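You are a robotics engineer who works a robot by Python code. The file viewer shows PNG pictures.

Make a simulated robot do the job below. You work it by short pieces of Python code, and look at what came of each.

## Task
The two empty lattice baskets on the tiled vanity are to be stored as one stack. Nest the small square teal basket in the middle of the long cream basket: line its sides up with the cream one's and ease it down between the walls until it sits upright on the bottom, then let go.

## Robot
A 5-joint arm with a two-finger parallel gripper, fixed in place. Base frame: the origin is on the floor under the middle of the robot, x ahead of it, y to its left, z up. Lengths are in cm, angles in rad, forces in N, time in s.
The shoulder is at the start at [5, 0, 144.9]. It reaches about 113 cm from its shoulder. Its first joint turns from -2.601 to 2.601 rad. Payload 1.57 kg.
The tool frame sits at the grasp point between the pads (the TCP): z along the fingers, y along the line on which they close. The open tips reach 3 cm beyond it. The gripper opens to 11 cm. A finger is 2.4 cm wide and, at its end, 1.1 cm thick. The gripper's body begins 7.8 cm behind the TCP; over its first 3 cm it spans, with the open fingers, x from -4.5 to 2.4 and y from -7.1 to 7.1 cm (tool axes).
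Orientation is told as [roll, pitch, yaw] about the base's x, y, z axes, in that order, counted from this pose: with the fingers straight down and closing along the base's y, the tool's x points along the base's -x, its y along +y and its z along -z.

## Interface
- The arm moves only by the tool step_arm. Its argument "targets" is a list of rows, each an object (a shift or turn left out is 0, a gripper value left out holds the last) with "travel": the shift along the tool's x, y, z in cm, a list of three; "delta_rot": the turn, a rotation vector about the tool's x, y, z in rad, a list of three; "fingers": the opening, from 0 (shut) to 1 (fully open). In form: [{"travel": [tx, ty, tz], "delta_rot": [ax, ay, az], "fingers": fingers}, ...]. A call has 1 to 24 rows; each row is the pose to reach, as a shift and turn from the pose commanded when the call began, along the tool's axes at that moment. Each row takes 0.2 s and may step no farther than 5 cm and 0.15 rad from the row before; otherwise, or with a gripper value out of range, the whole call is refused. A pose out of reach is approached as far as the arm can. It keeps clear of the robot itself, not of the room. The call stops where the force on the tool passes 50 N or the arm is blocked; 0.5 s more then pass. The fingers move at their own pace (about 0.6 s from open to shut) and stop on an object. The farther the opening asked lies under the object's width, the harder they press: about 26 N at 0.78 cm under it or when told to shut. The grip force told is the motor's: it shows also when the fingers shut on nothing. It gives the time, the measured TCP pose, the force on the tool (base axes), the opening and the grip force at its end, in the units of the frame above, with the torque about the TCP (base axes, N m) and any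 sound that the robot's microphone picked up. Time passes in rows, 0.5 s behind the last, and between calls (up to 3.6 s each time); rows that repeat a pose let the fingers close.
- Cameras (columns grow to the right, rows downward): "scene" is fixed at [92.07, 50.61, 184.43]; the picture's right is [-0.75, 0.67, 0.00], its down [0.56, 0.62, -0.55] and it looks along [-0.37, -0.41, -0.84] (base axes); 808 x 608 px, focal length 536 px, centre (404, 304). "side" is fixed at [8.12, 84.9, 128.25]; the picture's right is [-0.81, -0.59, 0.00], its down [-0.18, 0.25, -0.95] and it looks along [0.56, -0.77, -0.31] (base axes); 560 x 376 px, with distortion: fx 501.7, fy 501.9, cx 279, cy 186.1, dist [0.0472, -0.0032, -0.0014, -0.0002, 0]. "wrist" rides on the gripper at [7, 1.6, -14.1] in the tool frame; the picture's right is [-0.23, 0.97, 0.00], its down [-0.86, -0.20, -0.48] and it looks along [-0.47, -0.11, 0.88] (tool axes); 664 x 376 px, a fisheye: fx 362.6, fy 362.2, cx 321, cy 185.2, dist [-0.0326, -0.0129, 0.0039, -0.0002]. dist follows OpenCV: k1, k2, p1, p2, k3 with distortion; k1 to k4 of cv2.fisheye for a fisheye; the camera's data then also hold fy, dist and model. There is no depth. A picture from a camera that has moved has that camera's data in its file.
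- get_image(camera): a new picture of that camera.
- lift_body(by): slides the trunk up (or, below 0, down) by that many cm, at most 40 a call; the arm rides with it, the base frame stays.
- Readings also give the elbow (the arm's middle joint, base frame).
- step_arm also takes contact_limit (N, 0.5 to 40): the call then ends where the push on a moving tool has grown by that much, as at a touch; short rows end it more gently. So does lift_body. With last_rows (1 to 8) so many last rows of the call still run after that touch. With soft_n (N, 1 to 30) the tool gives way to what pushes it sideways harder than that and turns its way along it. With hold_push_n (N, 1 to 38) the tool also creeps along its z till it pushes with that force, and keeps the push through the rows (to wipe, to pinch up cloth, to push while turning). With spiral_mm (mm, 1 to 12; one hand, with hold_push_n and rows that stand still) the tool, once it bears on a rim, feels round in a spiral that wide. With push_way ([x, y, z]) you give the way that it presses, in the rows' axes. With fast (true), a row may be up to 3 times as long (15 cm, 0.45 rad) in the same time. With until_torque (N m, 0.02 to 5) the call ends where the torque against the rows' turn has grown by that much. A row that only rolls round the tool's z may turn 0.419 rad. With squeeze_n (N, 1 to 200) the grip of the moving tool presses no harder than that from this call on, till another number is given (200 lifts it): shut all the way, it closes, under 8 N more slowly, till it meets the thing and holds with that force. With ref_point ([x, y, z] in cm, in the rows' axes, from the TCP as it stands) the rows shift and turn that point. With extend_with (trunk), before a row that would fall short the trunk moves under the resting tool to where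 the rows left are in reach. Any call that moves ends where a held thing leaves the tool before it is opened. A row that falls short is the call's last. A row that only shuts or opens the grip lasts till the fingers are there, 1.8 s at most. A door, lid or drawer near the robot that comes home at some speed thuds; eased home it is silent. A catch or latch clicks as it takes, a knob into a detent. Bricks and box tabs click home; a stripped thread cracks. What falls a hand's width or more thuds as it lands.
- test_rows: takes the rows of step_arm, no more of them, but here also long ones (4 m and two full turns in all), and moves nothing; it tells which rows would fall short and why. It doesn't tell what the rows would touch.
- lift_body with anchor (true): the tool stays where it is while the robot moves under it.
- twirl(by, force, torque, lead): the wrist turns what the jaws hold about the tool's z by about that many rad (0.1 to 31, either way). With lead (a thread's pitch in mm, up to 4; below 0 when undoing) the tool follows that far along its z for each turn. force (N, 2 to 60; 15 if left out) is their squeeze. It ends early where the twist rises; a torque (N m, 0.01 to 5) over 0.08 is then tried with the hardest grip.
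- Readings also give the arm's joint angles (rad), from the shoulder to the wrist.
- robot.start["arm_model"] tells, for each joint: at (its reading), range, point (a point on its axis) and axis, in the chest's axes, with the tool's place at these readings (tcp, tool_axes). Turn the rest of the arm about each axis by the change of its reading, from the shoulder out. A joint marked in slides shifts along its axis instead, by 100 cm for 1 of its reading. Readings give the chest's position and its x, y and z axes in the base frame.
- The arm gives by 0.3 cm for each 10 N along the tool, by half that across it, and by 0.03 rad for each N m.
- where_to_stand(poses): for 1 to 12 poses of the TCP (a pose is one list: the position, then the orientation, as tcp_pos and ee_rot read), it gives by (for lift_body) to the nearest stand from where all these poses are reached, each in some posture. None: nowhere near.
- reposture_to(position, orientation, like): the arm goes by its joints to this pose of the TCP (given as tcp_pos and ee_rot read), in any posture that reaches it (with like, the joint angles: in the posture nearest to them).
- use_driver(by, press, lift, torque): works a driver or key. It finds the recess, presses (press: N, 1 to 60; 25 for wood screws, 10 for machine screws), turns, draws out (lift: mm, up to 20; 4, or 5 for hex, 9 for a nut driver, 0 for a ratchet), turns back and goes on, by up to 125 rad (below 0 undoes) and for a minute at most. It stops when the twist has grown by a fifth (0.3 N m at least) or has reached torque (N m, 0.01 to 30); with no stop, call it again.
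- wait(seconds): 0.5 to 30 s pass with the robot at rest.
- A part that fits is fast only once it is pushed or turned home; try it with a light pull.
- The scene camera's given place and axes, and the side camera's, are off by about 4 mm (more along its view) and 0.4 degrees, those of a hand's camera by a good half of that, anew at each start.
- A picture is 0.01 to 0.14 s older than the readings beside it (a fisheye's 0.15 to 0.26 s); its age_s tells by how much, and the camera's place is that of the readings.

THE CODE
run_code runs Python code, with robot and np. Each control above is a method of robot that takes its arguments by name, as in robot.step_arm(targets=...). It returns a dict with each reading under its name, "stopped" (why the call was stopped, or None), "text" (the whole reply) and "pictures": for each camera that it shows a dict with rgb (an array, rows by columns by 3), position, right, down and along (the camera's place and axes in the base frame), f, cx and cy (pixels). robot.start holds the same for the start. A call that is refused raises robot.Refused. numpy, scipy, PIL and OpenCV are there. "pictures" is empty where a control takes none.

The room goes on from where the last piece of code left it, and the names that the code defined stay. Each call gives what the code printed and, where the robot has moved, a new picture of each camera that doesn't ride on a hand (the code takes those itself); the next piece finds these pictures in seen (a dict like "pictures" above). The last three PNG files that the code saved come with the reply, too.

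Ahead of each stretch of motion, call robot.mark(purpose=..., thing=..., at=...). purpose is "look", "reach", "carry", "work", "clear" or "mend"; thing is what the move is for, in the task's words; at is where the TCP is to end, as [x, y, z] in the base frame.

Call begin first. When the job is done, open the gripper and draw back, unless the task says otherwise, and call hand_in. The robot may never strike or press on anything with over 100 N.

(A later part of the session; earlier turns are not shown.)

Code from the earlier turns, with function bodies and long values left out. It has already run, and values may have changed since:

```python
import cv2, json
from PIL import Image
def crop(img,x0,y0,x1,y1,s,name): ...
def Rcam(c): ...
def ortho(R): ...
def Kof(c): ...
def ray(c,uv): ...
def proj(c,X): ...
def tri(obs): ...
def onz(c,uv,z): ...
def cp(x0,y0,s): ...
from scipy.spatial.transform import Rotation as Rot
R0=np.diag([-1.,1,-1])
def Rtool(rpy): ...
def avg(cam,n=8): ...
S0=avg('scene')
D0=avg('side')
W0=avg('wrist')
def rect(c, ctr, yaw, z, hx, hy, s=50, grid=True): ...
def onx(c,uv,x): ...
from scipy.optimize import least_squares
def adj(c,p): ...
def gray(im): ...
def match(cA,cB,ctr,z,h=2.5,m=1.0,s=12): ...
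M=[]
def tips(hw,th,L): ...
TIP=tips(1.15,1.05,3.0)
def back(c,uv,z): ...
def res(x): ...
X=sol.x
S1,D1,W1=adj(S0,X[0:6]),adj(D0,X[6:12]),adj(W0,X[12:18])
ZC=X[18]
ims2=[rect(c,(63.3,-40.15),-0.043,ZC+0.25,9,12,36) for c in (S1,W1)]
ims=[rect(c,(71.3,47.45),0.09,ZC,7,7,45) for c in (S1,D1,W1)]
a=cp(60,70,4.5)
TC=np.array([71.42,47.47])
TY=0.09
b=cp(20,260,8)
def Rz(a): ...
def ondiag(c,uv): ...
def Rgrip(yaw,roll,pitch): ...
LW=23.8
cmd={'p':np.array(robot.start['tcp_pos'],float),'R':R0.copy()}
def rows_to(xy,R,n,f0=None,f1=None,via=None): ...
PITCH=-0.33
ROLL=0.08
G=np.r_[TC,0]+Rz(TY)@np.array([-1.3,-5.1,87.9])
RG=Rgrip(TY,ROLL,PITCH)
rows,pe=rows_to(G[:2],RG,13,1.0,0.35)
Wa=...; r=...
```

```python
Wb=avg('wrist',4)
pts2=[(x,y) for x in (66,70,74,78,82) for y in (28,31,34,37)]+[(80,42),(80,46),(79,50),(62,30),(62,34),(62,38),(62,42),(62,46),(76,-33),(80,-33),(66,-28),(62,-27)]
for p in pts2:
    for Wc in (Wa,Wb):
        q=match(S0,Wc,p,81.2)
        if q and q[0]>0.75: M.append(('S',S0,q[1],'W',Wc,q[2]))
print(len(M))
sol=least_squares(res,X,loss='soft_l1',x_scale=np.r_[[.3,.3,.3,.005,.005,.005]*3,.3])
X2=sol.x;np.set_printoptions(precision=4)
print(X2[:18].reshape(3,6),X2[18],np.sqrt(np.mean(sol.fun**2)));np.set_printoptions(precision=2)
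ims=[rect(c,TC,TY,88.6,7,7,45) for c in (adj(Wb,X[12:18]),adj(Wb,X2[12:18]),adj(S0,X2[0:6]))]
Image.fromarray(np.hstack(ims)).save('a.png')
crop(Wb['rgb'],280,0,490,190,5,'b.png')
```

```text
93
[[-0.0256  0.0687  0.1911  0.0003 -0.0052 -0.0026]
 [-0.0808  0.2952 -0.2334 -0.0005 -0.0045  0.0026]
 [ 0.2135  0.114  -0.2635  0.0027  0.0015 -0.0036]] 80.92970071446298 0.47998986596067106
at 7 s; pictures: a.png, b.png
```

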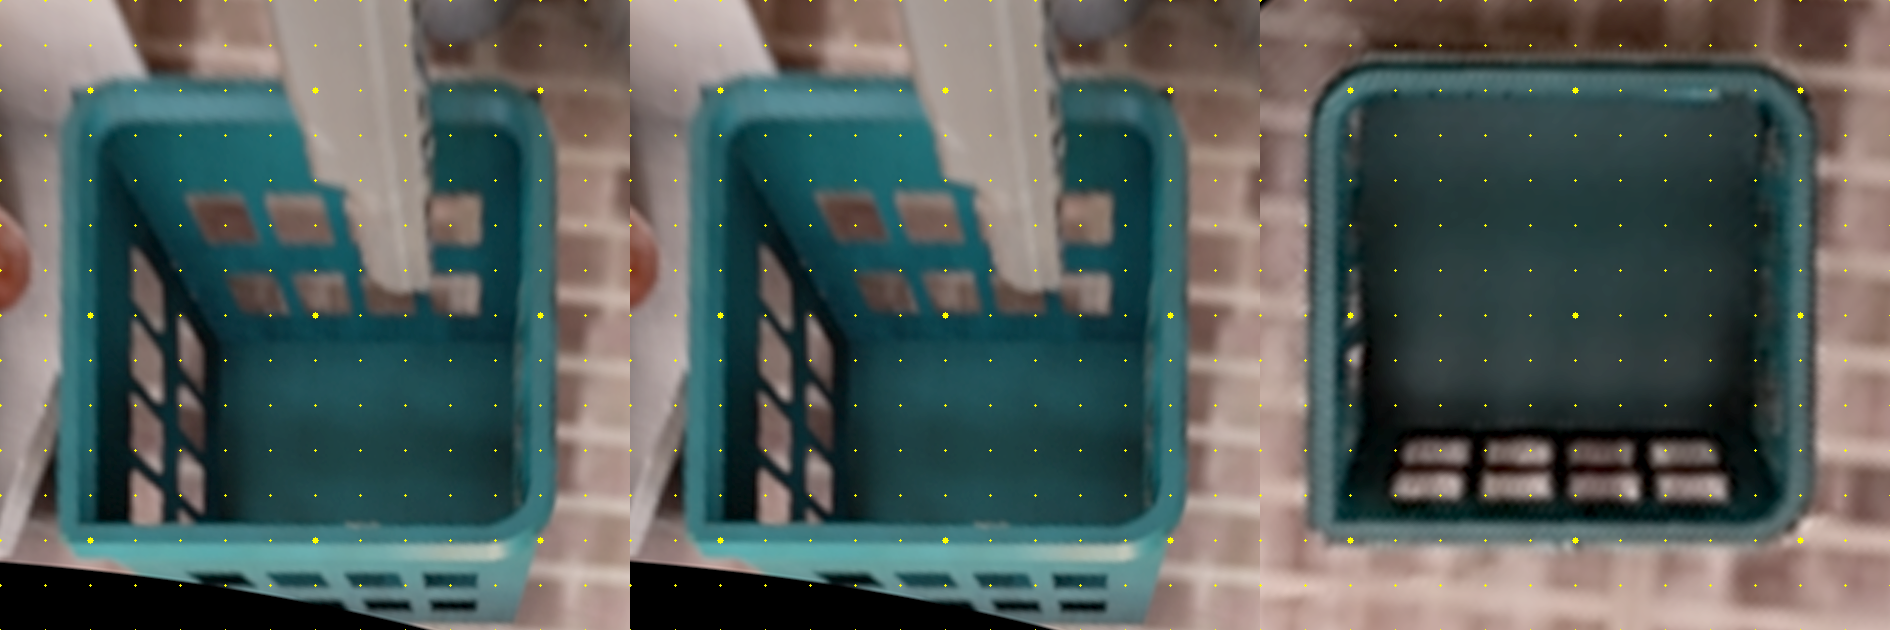

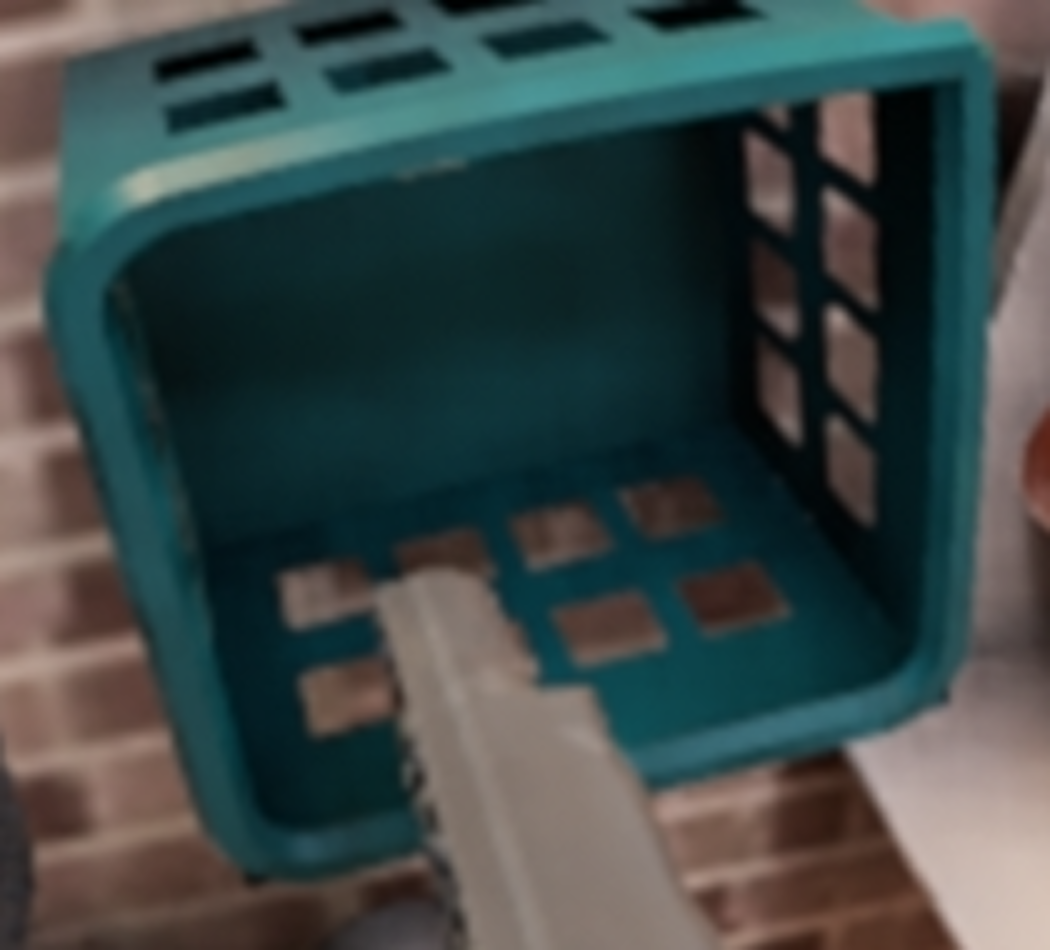

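```python
dz=87.7-r['tcp_pos'][2]
r=robot.lift_body(by=dz);print(r['text']);cmd['p']=cmd['p']+[0,0,dz]
Wc0=robot.get_image(camera='wrist')['pictures']['wrist']
if r['stopped'] is None and np.linalg.norm(r['force'])<3:
    rows=[{'travel':(RG.T@(Rz(TY)@np.array([0,d,0]))).tolist(),'fingers':f} for d,f in [(0.14,0.26),(0.28,0.17),(0.28,0.1),(0.28,0.04),(0.28,0),(0.28,0)]]
    r=robot.step_arm(targets=rows,squeeze_n=20);print(r['text'])
    cmd['p']=cmd['p']+Rz(TY)@np.array([0,0.28,0])
rg=r
Wc=avg('wrist',4)
crop(Wc['rgb'],0,0,664,376,2,'a.png')
```

```text
time: 8.0
tcp_pos: [70.39, 42.04, 87.75]
ee_rot: [0.087, -0.329, 0.065]
force: [-0.6, -0.4, -0.5]
torque: [-0.01, -0.03, -0.02]
gripper_width: 4.01
gripper_force: 0.0
joint angles: [-0.597, 0.0, 0.0, 0.182, -0.093, -1.244, 0.532]
elbow: [55.12, 34.12, 110.06]
trunk travel left (down, up): [-59.7, 37.3]
chest position: [0.11, 0.07, 110.24]
chest axes: [[1.0, -0.0002, -0.0001], [0.0002, 1.0, -0.0001], [0.0001, 0.0001, 1.0]]
time: 9.8
tcp_pos: [70.45, 42.31, 87.71]
ee_rot: [0.086, -0.326, 0.064]
force: [0.0, 0.8, 0.5]
mean force: [-0.05, 0.2, -0.16]
torque: [-0.04, -0.01, 0.01]
gripper_width: 0.24
gripper_force: 26.6
joint angles: [-0.6, 0.0, 0.0, 0.183, -0.094, -1.248, 0.538]
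elbow: [54.92, 34.0, 110.43]
joints allow a turn about the tool's z of: [2.443, -3.491]
trunk travel left (down, up): [-59.7, 37.3]
chest position: [0.1, 0.06, 110.24]
chest axes: [[1.0, -0.0001, 0.0], [0.0001, 1.0, 0.0], [0.0, 0.0, 1.0]]
at 10 s; pictures: scene, side, a.png
```

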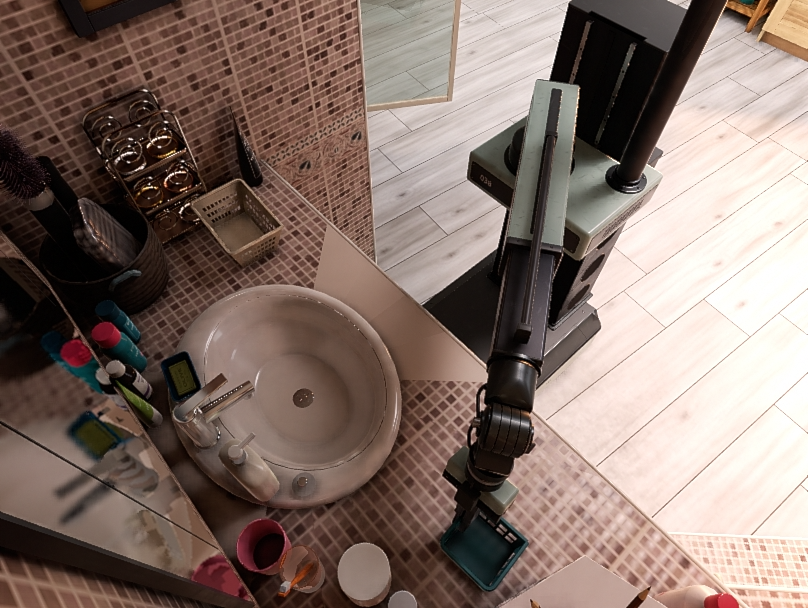

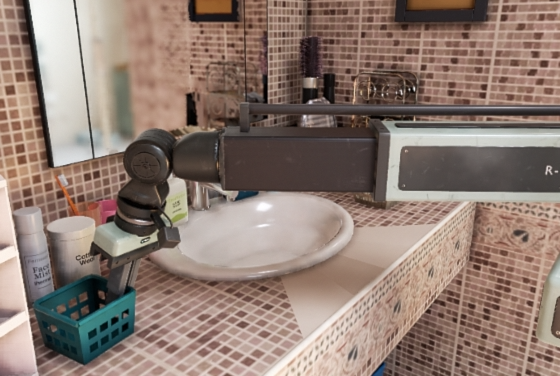

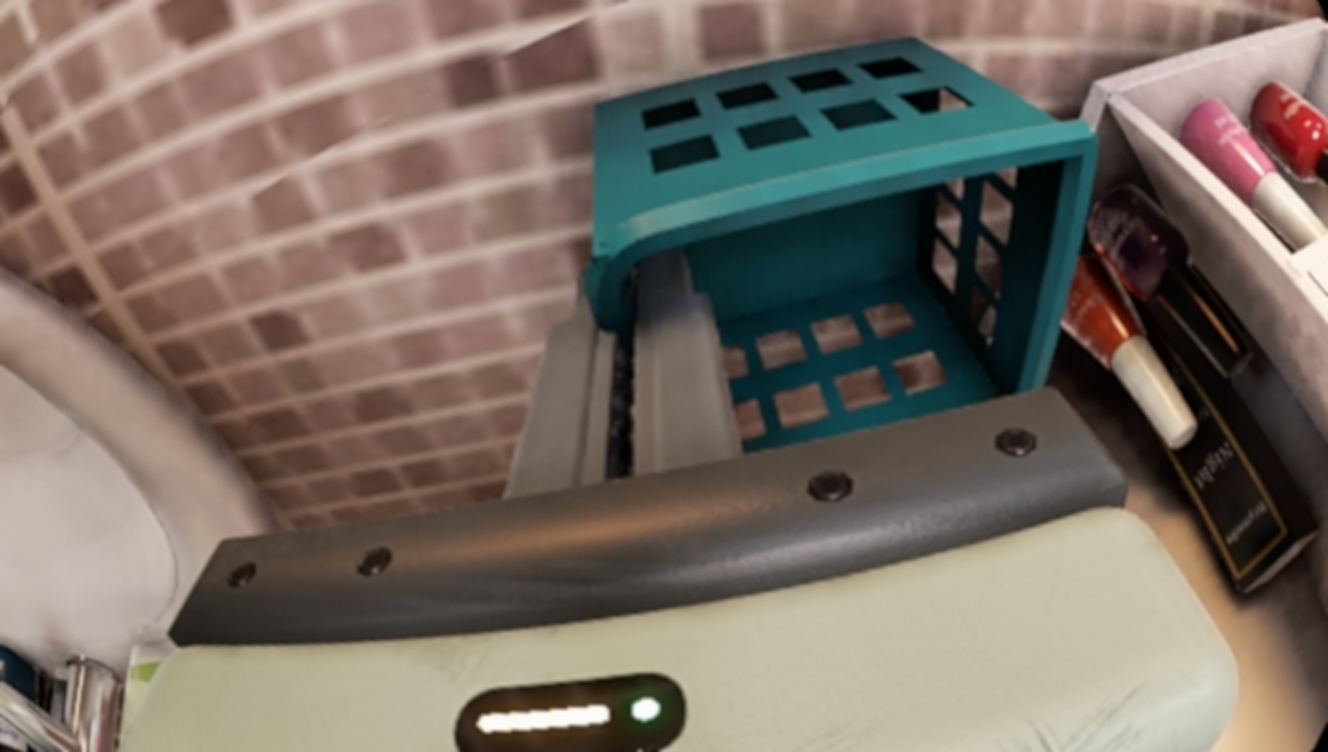

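```python
Sg=avg('scene',4);Dg=avg('side',4)
CC=np.array([63.3,-40.5]);CY=-0.05
robot.mark(purpose='carry',thing='small square teal basket',at=[61.6,-45.4,88.0])
r=robot.lift_body(by=13);print(r['text']);cmd['p']=cmd['p']+[0,0,13]
rl=r
Wd=avg('wrist',4);Sl=avg('scene',4);Dl=avg('side',4)
crop(Wd['rgb'],0,0,664,376,2,'a.png')
```

```text
time: 11.6
tcp_pos: [70.5, 42.22, 100.83]
ee_rot: [0.086, -0.326, 0.064]
force: [-0.1, -0.2, -0.6]
torque: [-0.02, 0.04, 0.02]
gripper_width: 0.24
gripper_force: 25.7
joint angles: [-0.6, 0.0, 0.0, 0.183, -0.094, -1.248, 0.538]
elbow: [54.74, 34.11, 123.13]
trunk travel left (down, up): [-72.7, 24.3]
chest position: [0.07, -0.04, 123.41]
chest axes: [[1.0, -0.0001, -0.0001], [0.0001, 1.0, 0.0001], [0.0001, -0.0001, 1.0]]
at 12 s; pictures: scene, side, a.png
```

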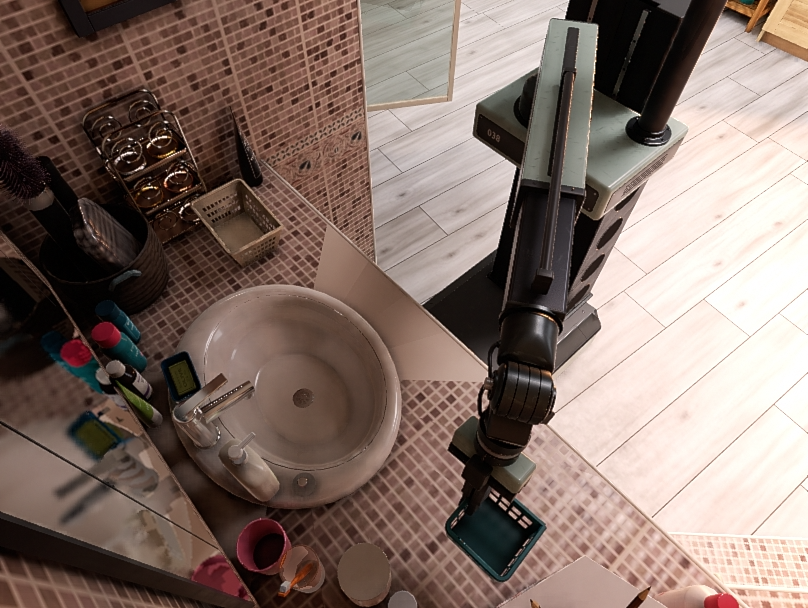

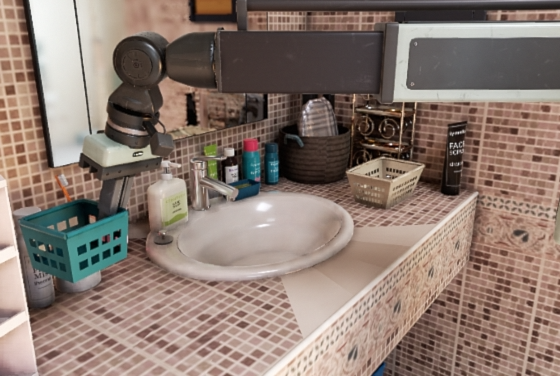

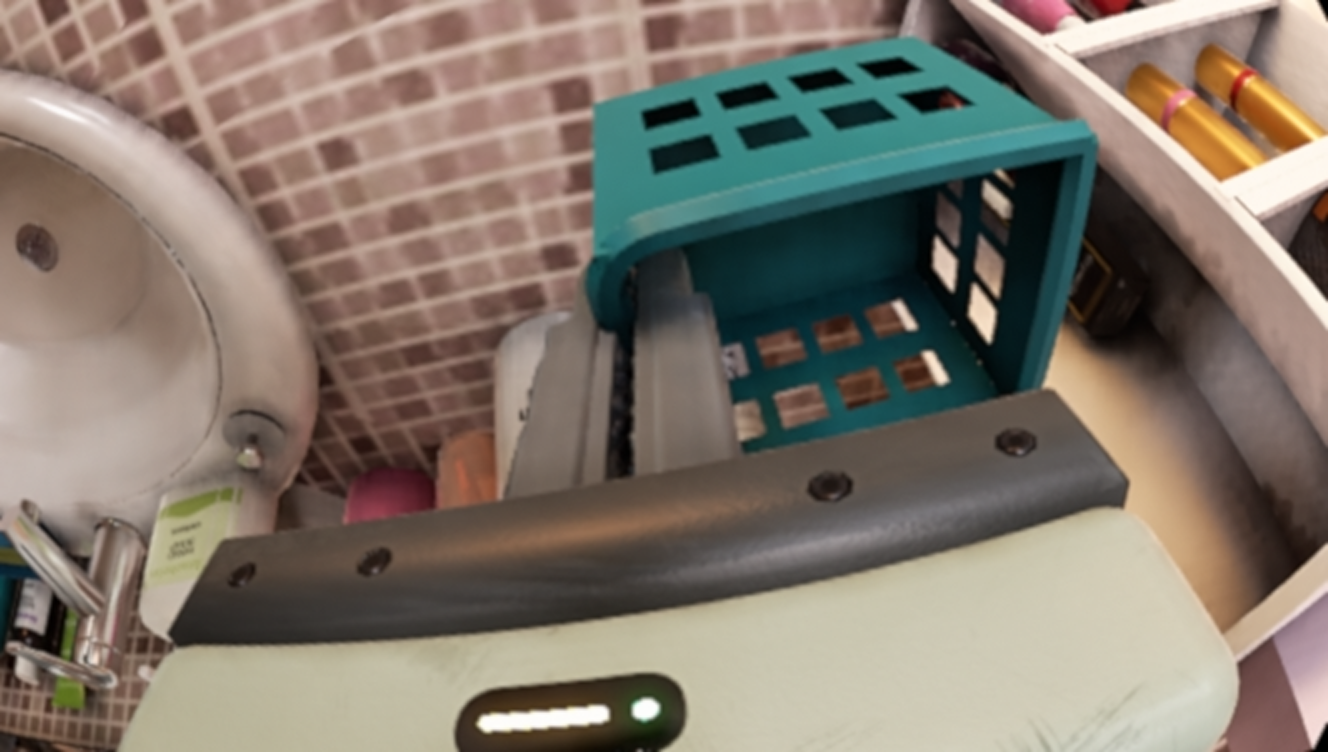

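```python
for p in [(x,y) for x in (64,68,72,76,80) for y in (28,31,34,37)]+[(68,40),(72,40)]:
    for Wx in (Wc,Wd):
        q=match(S0,Wx,p,81.0)
        if q and q[0]>0.8: M.append(('S',S0,q[1],'W',Wx,q[2]))
WL=[W0,Wa,Wb,Wc,Wd]
def res2(x):
    pp={'S':x[0:6],'D':x[6:12],'W':x[12:18]};z=x[18];r=[];cache={}
    for i,c in enumerate(WL): cache[id(c)]=adj(c,pp['W']+x[19+6*i:25+6*i]); r+=list(x[19+6*i:25+6*i]/[.06,.06,.06,.0015,.0015,.0015])
    def g(n,c):
        if id(c) not in cache: cache[id(c)]=adj(c,pp[n])
        return cache[id(c)]
    grp={}
    for nA,cA,uA,nB,cB,uB in M: grp.setdefault((id(cA),id(cB)),[g(nA,cA),g(nB,cB),[],[]]); e=grp[(id(cA),id(cB))];e[2].append(uA);e[3].append(uB)
    for cA,cB,uA,uB in grp.values():
        d=ray(cA,uA).reshape(-1,3);Pp=cA['position']+d*((z-cA['position'][2])/d[:,2])[:,None]
        r+=list(((proj(cB,Pp)-np.array(uB))/0.35).ravel())
    for n,c,Xp,u in TIP: r+=list((proj(g(n,c),Xp)[0]-u)/(2.0 if n=='W' else 0.8))
    r+=list(x[0:6]/[.3,.3,.5,.005,.005,.005])+list(x[6:12]/[.3,.3,.5,.005,.005,.005])+list(x[12:18]/[.18,.18,.3,.003,.003,.003])
    return np.array(r)
def solve():
    x0=np.r_[X2[:19],np.zeros(6*len(WL))]
    s=least_squares(res2,x0,loss='soft_l1',x_scale=np.r_[[.3,.3,.3,.005,.005,.005]*3,.3,[.06,.06,.06,.0015,.0015,.0015]*len(WL)])
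    np.set_printoptions(precision=4);print(len(M),s.x[:18].reshape(3,6),s.x[18],s.x[19:].reshape(-1,6),np.sqrt(np.mean(s.fun**2)));np.set_printoptions(precision=2)
    return s.x
X3=solve()
S1,D1,W1=adj(S0,X3[0:6]),adj(D0,X3[6:12]),adj(W0,X3[12:18]+X3[19:25])
b=cp(335,140,10);a=cp(180,165,8);c_=cp(0,65,8)
for n,s,d,ww in [('-x-y',(475,115),(890,250),(5,392)),('-x+y',(825,490),(570,410),(485,112)),('+x+y',(420,712),(118,318),(680,730)),('+x-y',(92,310),(475,178),(185,885))]:
    print(n,tri([(S1,a(*s)),(D1,b(*d)),(W1,c_(*ww))]))
ims=[rect(c,CC,CY,89.8,9,12,36) for c in (S1,W1)]
Image.fromarray(np.hstack(ims)).save('a.png')
ims=[rect(c,TC,TY,88.35,7,7,45) for c in (S1,adj(Sg,X3[:6]),adj(Wc,X3[12:18]+X3[37:43]))]
ims2=[rect(c,TC,TY,X3[18],7,7,45) for c in (D1,adj(Dg,X3[6:12]),adj(Wc,X3[12:18]+X3[37:43]))]
Image.fromarray(np.vstack([np.hstack(ims),np.hstack(ims2)])).save('b.png')
Image.fromarray(cv2.resize(np.hstack([D0['rgb'][260:376,20:150],Dg['rgb'][260:376,20:150]]),None,fx=7,fy=7,interpolation=cv2.INTER_CUBIC)).save('c.png')
a=cp(60,70,4.5);b=cp(330,55,6)
print('rack front top -x',tri([(S1,a(500,190)),(D1,b(430,130))]))
print('rack front post at shelf',tri([(S1,a(572,360)),(D1,b(436,358))]))
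print('spout',tri([(S1,(250,386)),(D1,(235,193))]))
```

```text
123 [[ 0.045  -0.0358  0.5676  0.0008 -0.0039 -0.0001]
 [ 0.1295  0.1713  0.321  -0.001  -0.0019  0.0031]
 [ 0.1715  0.0618 -0.227   0.0027 -0.0005 -0.0007]] 81.22054801387789 [[ 0.0167  0.0103 -0.0013  0.0014 -0.0002 -0.0006]
 [-0.0215 -0.0014 -0.0119 -0.0001  0.0013 -0.0001]
 [-0.0375  0.1242 -0.1906  0.0008  0.0012  0.0011]
 [ 0.029   0.0034  0.0032 -0.0006 -0.0008  0.0007]
 [ 0.0257 -0.6819  0.6937 -0.0006 -0.0018 -0.0015]] 1.0430248391123405
-x-y (array([ 56.32, -49.86,  90.07]), [array([0.3, 0.3]), array([-0.2,  0.2]), array([-0.7,  0.3])])
-x+y (array([ 57.05, -30.1 ,  90.18]), [array([-0. , -0.1]), array([-0.3,  0.1]), array([-0.2, -0.2])])
+x+y (array([ 70.34, -30.87,  90.25]), [array([-0.9, -0.1]), array([ 0. , -0.4]), array([ 0.6, -1.5])])
+x-y (array([ 69.33, -50.55,  90.05]), [array([-0.2,  0.2]), array([-0.3,  0. ]), array([-0.5, -0.6])])
rack front top -x (array([ 65.22, -50.38, 113.89]), [array([ 0. , -0.2]), array([-0.1,  0.1])])
rack front post at shelf (array([ 64.75, -51.91, 103.07]), [array([ 0.1, -0.9]), array([-0.5,  0.4])])
spout (array([84.66, -1.63, 88.95]), [array([ 0. , -0.5]), array([-0.4,  0.2])])
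at 12 s; pictures: a.png, b.png, c.png
```

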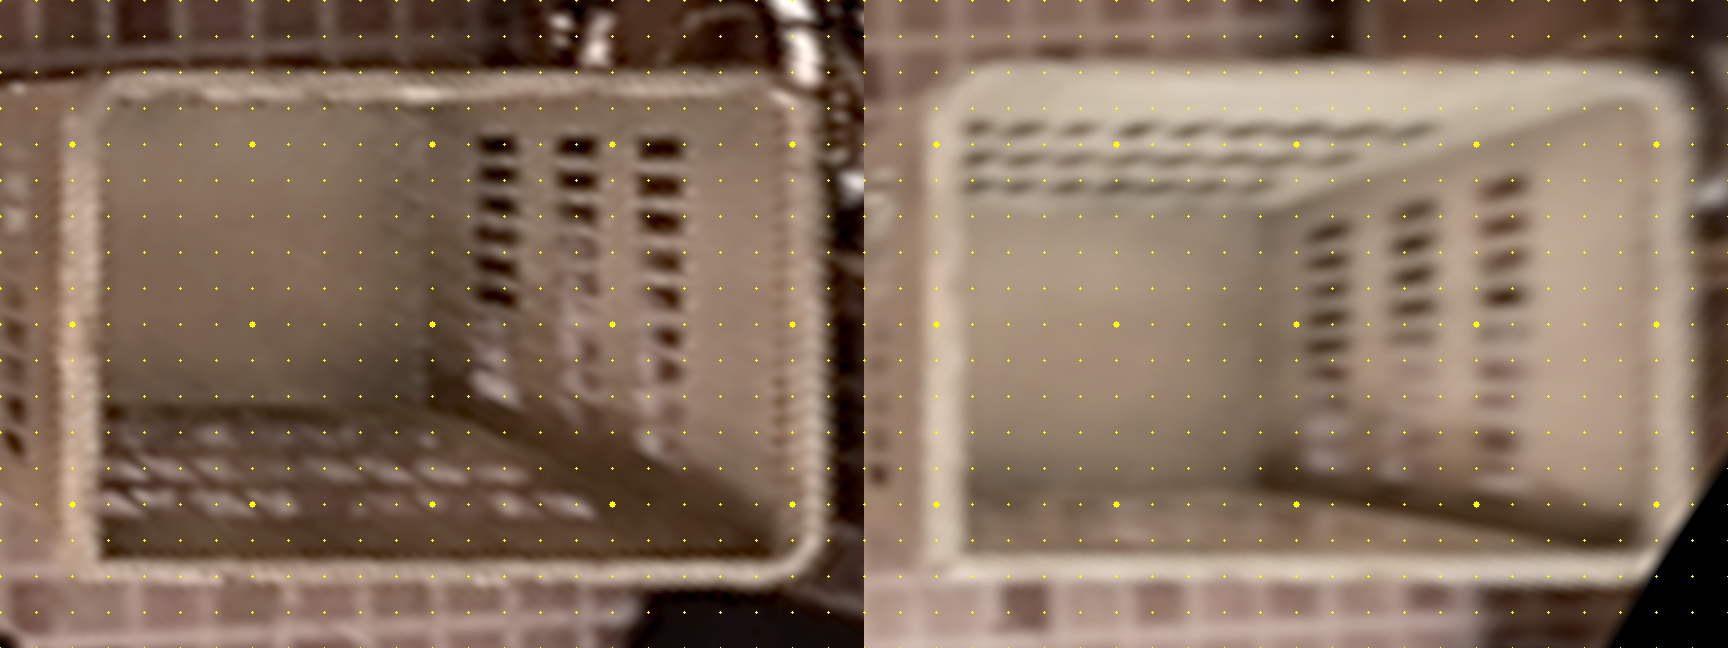

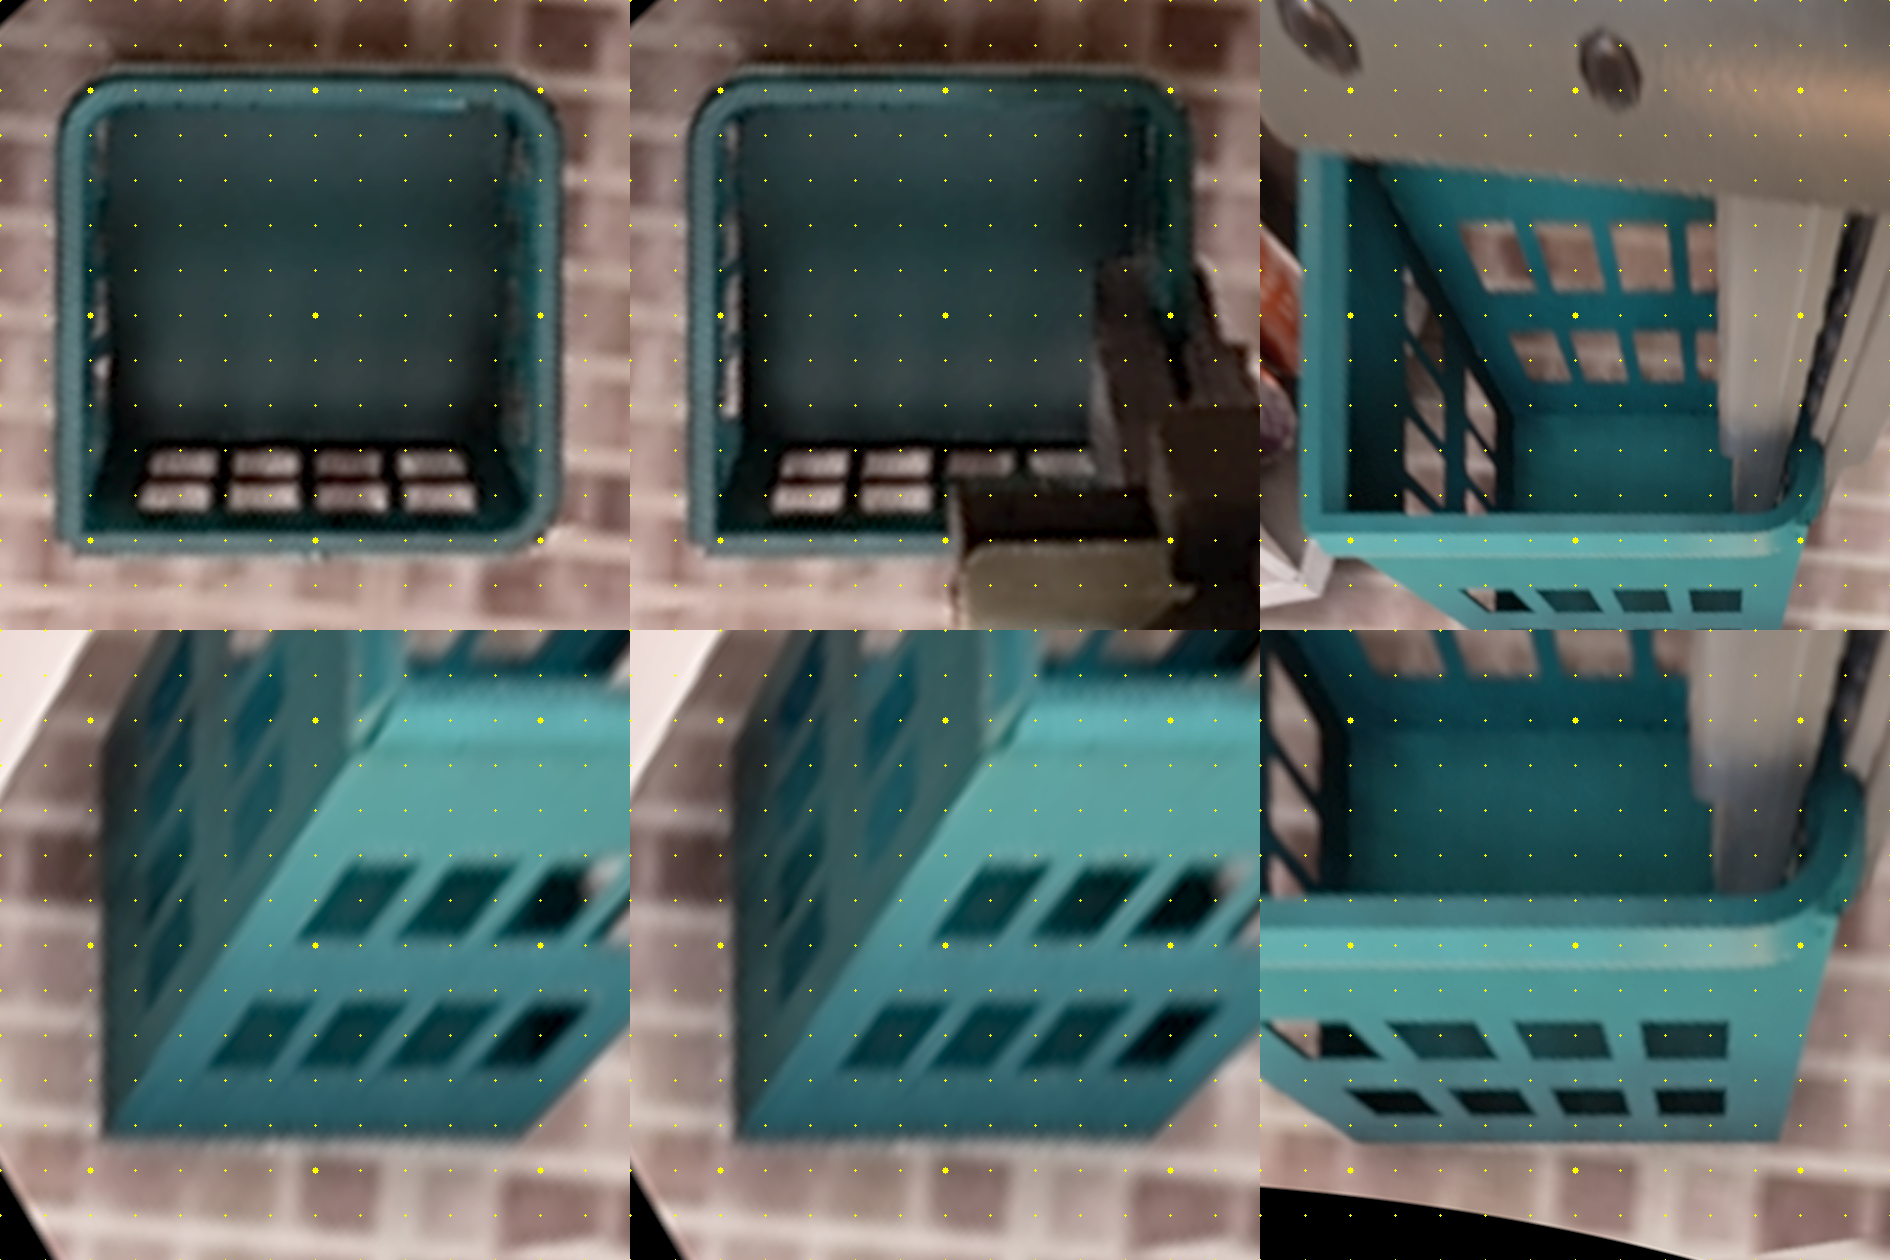

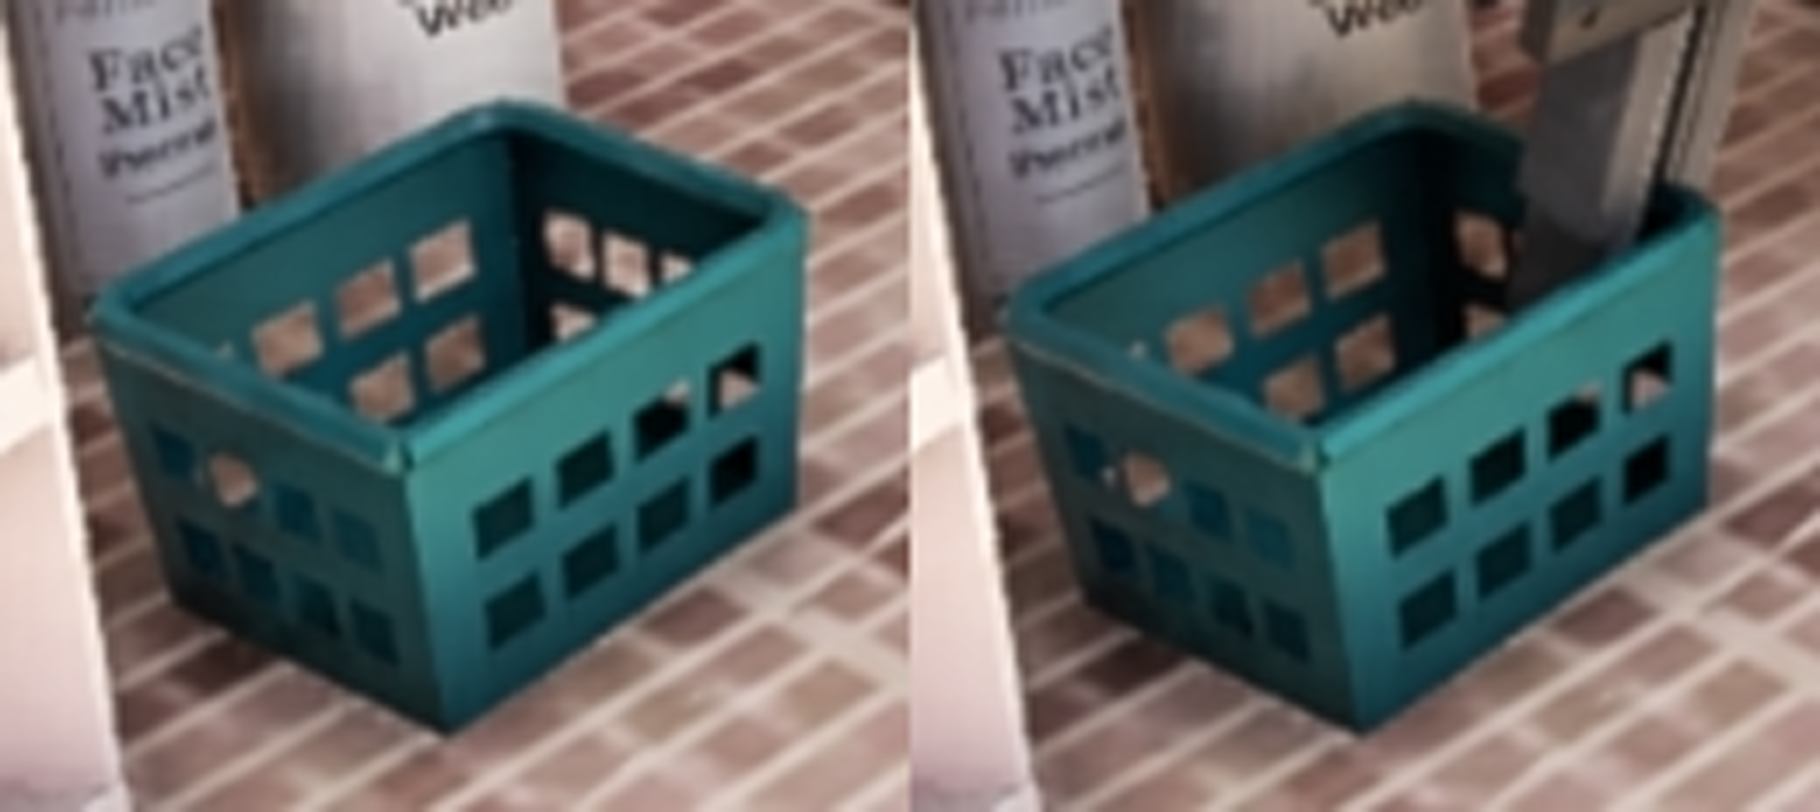

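```python
TCg=np.array([71.40,47.60]);TYg=0.088;CC=np.array([63.25,-40.5]);CY=-0.05
pg=np.array(rg['tcp_pos'])
PL=np.r_[CC,0]+Rz(CY-TYg)@(pg-np.r_[TCg,0])
RP=Rz(CY-TYg)@RG
cmd['p']=cmd['p']+[0.0,-0.1,0]
def rows_prof(xy,R,ss,via=(0,0)):
    p0,Ra=cmd['p'],cmd['R'];zw=p0[2]-LW*Ra[2,2]
    rv=Rot.from_matrix(Ra.T@R).as_rotvec();rows=[]
    for s in ss:
        Ri=Ra@Rot.from_rotvec(rv*s).as_matrix()
        q=p0[:2]+(np.array(xy)-p0[:2])*s+4*s*(1-s)*np.array(via)
        p=np.r_[q,zw+LW*Ri[2,2]]
        rows.append({'travel':(Ra.T@(p-p0)).tolist(),'delta_rot':(rv*s).tolist()})
    return rows,p
v=np.r_[[.2,.5,.8],np.ones(15),[.9,.72,.52,.33,.17,.06]];ss=np.cumsum(v)/v.sum()
rows,pe=rows_prof(PL[:2],RP,ss,(2,0))
tr=robot.test_rows(targets=rows)['text'];print(cmd['p'],PL,pe,tr)
if 'every row' in tr:
    robot.mark(purpose='carry',thing='small square teal basket',at=[float(PL[0]),float(PL[1]),88.0])
    r=robot.step_arm(targets=rows);print(r['text']);cmd['p'],cmd['R']=pe,RP
    rh=r
```

```text
[ 70.56  42.45 100.78] [ 61.58 -45.61  87.71] [ 61.58 -45.61 100.78] would fall short: row 16, 17, 18, 19 (row 16: the arm can't take that pose from this posture; short by 3.4 cm and 0.0 rad; another posture of the arm reaches the last pose; with extend_with the robot looks for a place from which the rows are in reach)
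at 12 s; pictures: scene, side
```

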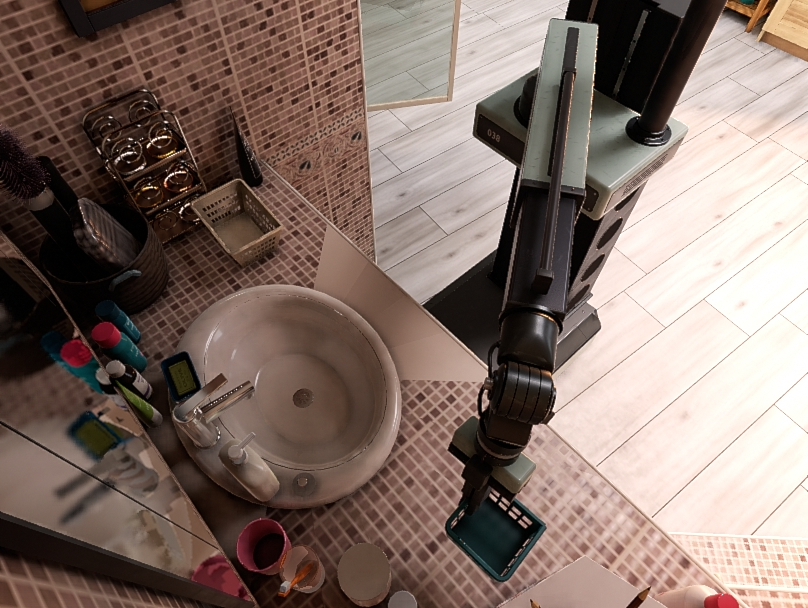

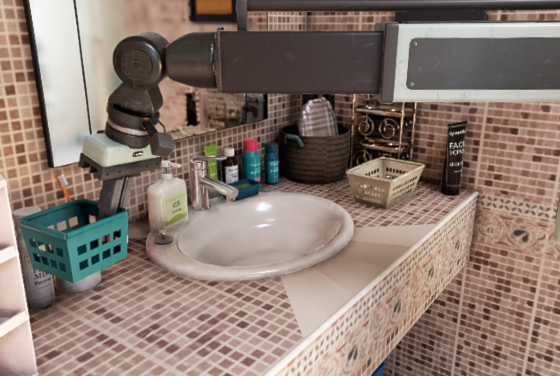

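```python
AM=robot.start['arm_model']
def fk(q):
    p=np.array(AM['tcp'],float);R=np.array(AM['tool_axes'],float).T
    for i in range(6,-1,-1):
        ax=np.array(AM['axis'][i],float);d=q[i]-AM['at'][i]
        if not ax.any(): continue
        ax/=np.linalg.norm(ax)
        if AM['slides'][i]: p=p+100*d*ax
        else:
            Q=Rot.from_rotvec(ax*d).as_matrix();o=np.array(AM['point'][i]);p=o+Q@(p-o);R=Q@R
    return p,R
idx=[0,3,4,5,6]
def ik(p,R,q0):
    def f(x):
        q=np.zeros(7);q[idx]=x;pp,RR=fk(q)
        return np.r_[(pp-p)[:2],30*Rot.from_matrix(RR@R.T).as_rotvec()]
    s=least_squares(f,np.array(q0)[idx]);q=np.zeros(7);q[idx]=s.x
    return q,p[2]-fk(q)[0][2]
q=np.array(rl['joint angles']);print(fk(q)[0])
np.set_printoptions(precision=3)
for i,row in enumerate(rows):
    p=cmd['p']+cmd['R']@row['travel'];R=cmd['R']@Rot.from_rotvec(row['delta_rot']).as_matrix()
    q,zc=ik(p,R,q);print(i+1,p,q[idx],round(zc,3))
for via in (0,2,4,6,8):
    rr,_=rows_prof(PL[:2],RP,ss,(via,0));print(via,robot.test_rows(targets=rr)['text'])
print(robot.test_rows(targets=rows[-1:])['text'])
```

```text
[ 70.44  42.21 -22.45]
1 [ 70.547  41.535 100.776] [-0.592  0.179 -0.095 -1.245  0.533] 123.2
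2 [ 70.512  39.242 100.776] [-0.565  0.167 -0.087 -1.243  0.508] 123.2
3 [ 70.433  35.573 100.776] [-0.52   0.147 -0.074 -1.239  0.467] 123.2
4 [ 70.296  30.986 100.776] [-0.46   0.124 -0.056 -1.236  0.411] 123.2
5 [ 70.115  26.4   100.776] [-0.397  0.104 -0.036 -1.233  0.351] 123.2
6 [ 69.89   21.813 100.776] [-0.329  0.085 -0.015 -1.232  0.287] 123.201
7 [ 69.622  17.227 100.776] [-0.258  0.07   0.008 -1.232  0.219] 123.201
8 [ 69.311  12.64  100.776] [-0.183  0.057  0.031 -1.233  0.148] 123.201
9 [ 68.956   8.054 100.776] [-0.106  0.046  0.056 -1.236  0.073] 123.201
10 [ 68.558   3.467 100.776] [-0.026  0.039  0.081 -1.241 -0.003] 123.201
11 [ 68.116  -1.12  100.776] [ 0.056  0.035  0.106 -1.248 -0.081] 123.201
12 [ 67.632  -5.706 100.776] [ 0.138  0.035  0.131 -1.257 -0.16 ] 123.201
13 [ 67.103 -10.293 100.776] [ 0.22   0.037  0.154 -1.267 -0.237] 123.201
14 [ 66.531 -14.879 100.776] [ 0.3    0.043  0.176 -1.28  -0.313] 123.201
15 [ 65.916 -19.466 100.776] [ 0.379  0.053  0.197 -1.293 -0.387] 123.201
16 [ 65.258 -24.052 100.776] [ 0.456  0.065  0.216 -1.307 -0.457] 123.201
17 [ 64.556 -28.639 100.776] [ 0.529  0.08   0.233 -1.322 -0.523] 123.201
18 [ 63.811 -33.225 100.776] [ 0.598  0.098  0.248 -1.337 -0.586] 123.201
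19 [ 63.103 -37.353 100.776] [ 0.658  0.116  0.259 -1.35  -0.638] 123.201
20 [ 62.511 -40.656 100.776] [ 0.703  0.132  0.268 -1.36  -0.678] 123.201
21 [ 62.07  -43.041 100.776] [ 0.734  0.144  0.273 -1.368 -0.705] 123.201
22 [ 61.784 -44.554 100.776] [ 0.754  0.152  0.277 -1.372 -0.722] 123.201
23 [ 61.634 -45.334 100.776] [ 0.764  0.156  0.278 -1.375 -0.73 ] 123.201
24 [ 61.581 -45.609 100.776] [ 0.767  0.158  0.279 -1.375 -0.733] 123.201
0 would fall short: row 16, 17, 18, 19 (row 16: the arm can't take that pose from this posture; short by 3.4 cm and 0.0 rad; another posture of the arm reaches the last pose; with extend_with the robot looks for a place from which the rows are in reach)
2 would fall short: row 16, 17, 18, 19 (row 16: the arm can't take that pose from this posture; short by 3.4 cm and 0.0 rad; another posture of the arm reaches the last pose; with extend_with the robot looks for a place from which the rows are in reach)
4 would fall short: row 16, 17, 18, 19 (row 16: the arm can't take that pose from this posture; short by 3.4 cm and 0.0 rad; another posture of the arm reaches the last pose; with extend_with the robot looks for a place from which the rows are in reach)
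6 would fall short: row 14, 16, 17, 18, 19 (row 14: the arm can't take that pose from this posture; short by 1.3 cm and 0.0 rad; another posture of the arm reaches the last pose; with extend_with the robot looks for a place from which the rows are in reach)
8 would fall short: row 14, 16, 17, 18, 19 (row 14: the arm can't take that pose from this posture; short by 1.3 cm and 0.0 rad; another posture of the arm reaches the last pose; with extend_with the robot looks for a place from which the rows are in reach)
would fall short: row 1 (row 1: the arm can't take that pose from this posture; short by 21.0 cm and 0.035 rad; another posture of the arm reaches the last pose; with extend_with the robot looks for a place from which the rows are in reach)
at 12 s; pictures: scene, side
```

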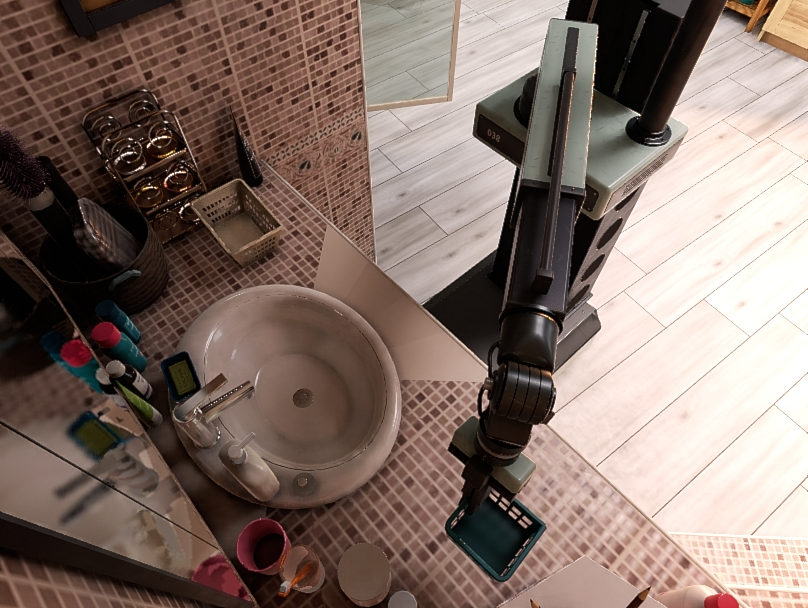

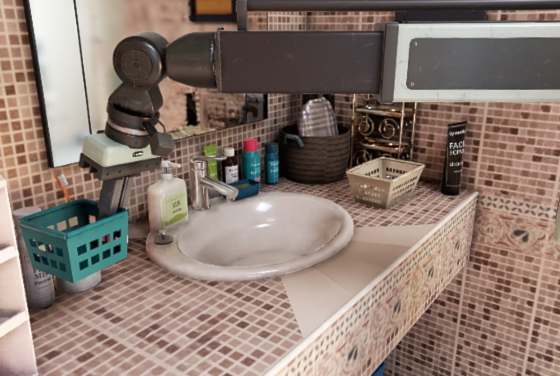

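```python
def addz(rows,ss,dz,d0=0):
    return [dict(r_,travel=(np.array(r_['travel'])+cmd['R'].T@np.array([0,0,d0+dz*s])).tolist()) for r_,s in zip(rows,ss)]
for dz in (-0.6,-0.4,-0.3,-0.2,-0.15,-0.1,-0.05,0.05,0.1,0.15,0.2,0.3,0.4,0.6):
    print(dz,robot.test_rows(targets=addz(rows,ss,dz))['text'][:150])
```

```text
-0.6 would fall short: row 5, 6, 7, 9, 10, 11, 12, 19, 20, 21, 22, 23, 24 (row 5: the arm can't take that pose from this posture; short by 1.1 cm and 0.0 r
-0.4 would fall short: row 9, 11, 20, 24 (row 9: the arm can't take that pose from this posture; short by 2.4 cm and 0.0 rad; no clear posture reaches the 
-0.3 every row is in reach
-0.2 every row is in reach
-0.15 would fall short: row 16 (row 16: the arm can't take that pose from this posture; short by 1.2 cm and 0.0 rad; no clear posture reaches the last pose 
-0.1 would fall short: row 16 (row 16: the arm can't take that pose from this posture; short by 2.3 cm and 0.0 rad; another posture of the arm reaches the 
-0.05 would fall short: row 16, 17, 18 (row 16: the arm can't take that pose from this posture; short by 3.4 cm and 0.0 rad; another posture of the arm reac
0.05 would fall short: row 14, 16, 17, 18, 19 (row 14: the arm can't take that pose from this posture; short by 1.3 cm and 0.0 rad; another posture of the 
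0.1 would fall short: row 14, 15, 16, 17, 18, 19, 21 (row 14: the arm can't take that pose from this posture; short by 2.5 cm and 0.0 rad; another posture
0.15 would fall short: row 14, 15, 16, 17, 18, 19, 21 (row 14: the arm can't take that pose from this posture; short by 3.7 cm and 0.0 rad; another posture
0.2 would fall short: row 14, 15, 16, 17, 18, 19, 20, 21, 22, 23, 24 (row 14: the arm can't take that pose from this posture; short by 3.7 cm and 0.0 rad;
0.3 would fall short: row 13, 14, 15, 16, 17, 18, 19, 20, 21, 22, 23, 24 (row 13: the arm can't take that pose from this posture; short by 1.2 cm and 0.0 
0.4 would fall short: row 13, 14, 15, 16, 17, 18, 19, 20, 21, 22, 23, 24 (row 13: the arm can't take that pose from this posture; short by 3.4 cm and 0.0 
0.6 would fall short: row 12, 13, 14, 15, 16, 17, 18, 19, 20, 21, 22, 23, 24 (row 12: the arm can't take that pose from this posture; short by 3.6 cm and
at 12 s; pictures: scene, side
```

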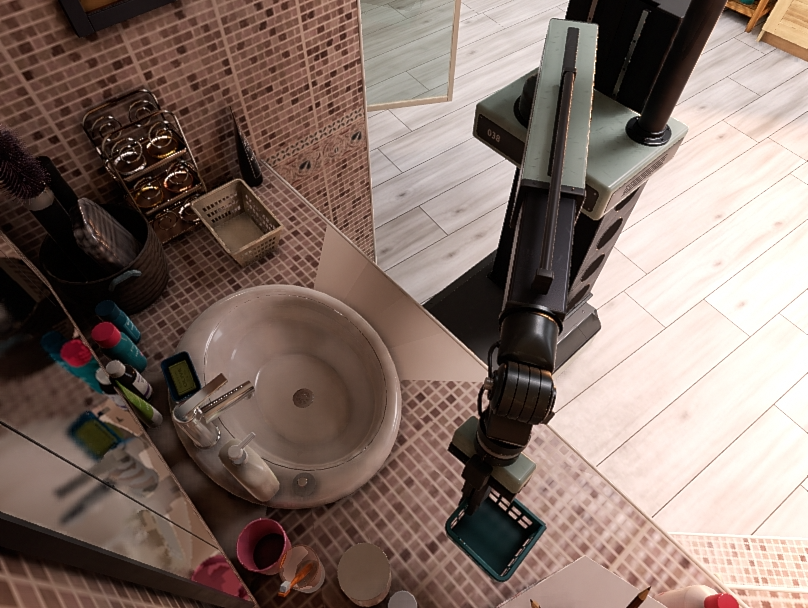

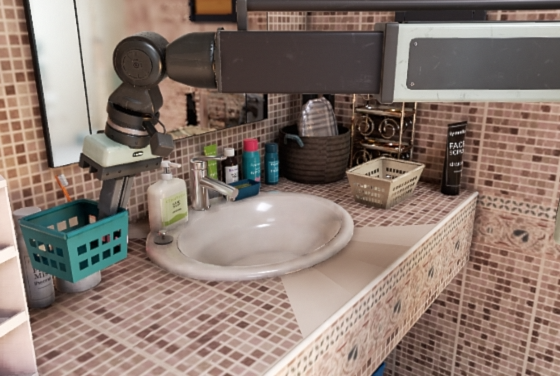

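```python
ok=[(d0,dz) for d0 in (-0.1,-0.05,0,0.05,0.1) for dz in (-0.45,-0.35,-0.25,-0.15,-0.05) if 'every row' in robot.test_rows(targets=addz(rows,ss,dz,d0))['text']]
print(ok);d0,dz=np.mean(ok,0);print(d0,dz)
rows2=addz(rows,ss,dz,d0)
if 'every row' in robot.test_rows(targets=rows2)['text']:
    robot.mark(purpose='carry',thing='small square teal basket',at=[float(PL[0]),float(PL[1]),88.0])
    r=robot.step_arm(targets=rows2);print(r['text']);cmd['p'],cmd['R']=pe,RP
    rh=r
```

```text
[(0, -0.25), (0.05, -0.35), (0.1, -0.45), (0.1, -0.35)]
0.0625 -0.35
time: 13.9
tcp_pos: [69.32, 9.13, 100.87]
ee_rot: [0.081, -0.324, 0.012]
force: [0.3, 0.7, 0.0]
torque: [-0.06, 0.0, 0.02]
gripper_width: 0.24
gripper_force: 25.5
joint angles: [-0.124, 0.0, 0.0, 0.052, 0.051, -1.241, 0.089]
elbow: [51.76, 5.78, 123.18]
out of reach, approached as far as the arm can: row 9 (row 9: the arm can't take that pose from this posture; short by 1.2 cm and 0.0 rad)
joints allow a turn about the tool's z of: [2.793, -2.967]
trunk travel left (down, up): [-72.7, 24.3]
chest position: [0.07, -0.0, 123.37]
chest axes: [[1.0, -0.0001, -0.0001], [0.0001, 1.0, -0.0003], [0.0001, 0.0003, 1.0]]
at 14 s; pictures: scene, side
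```

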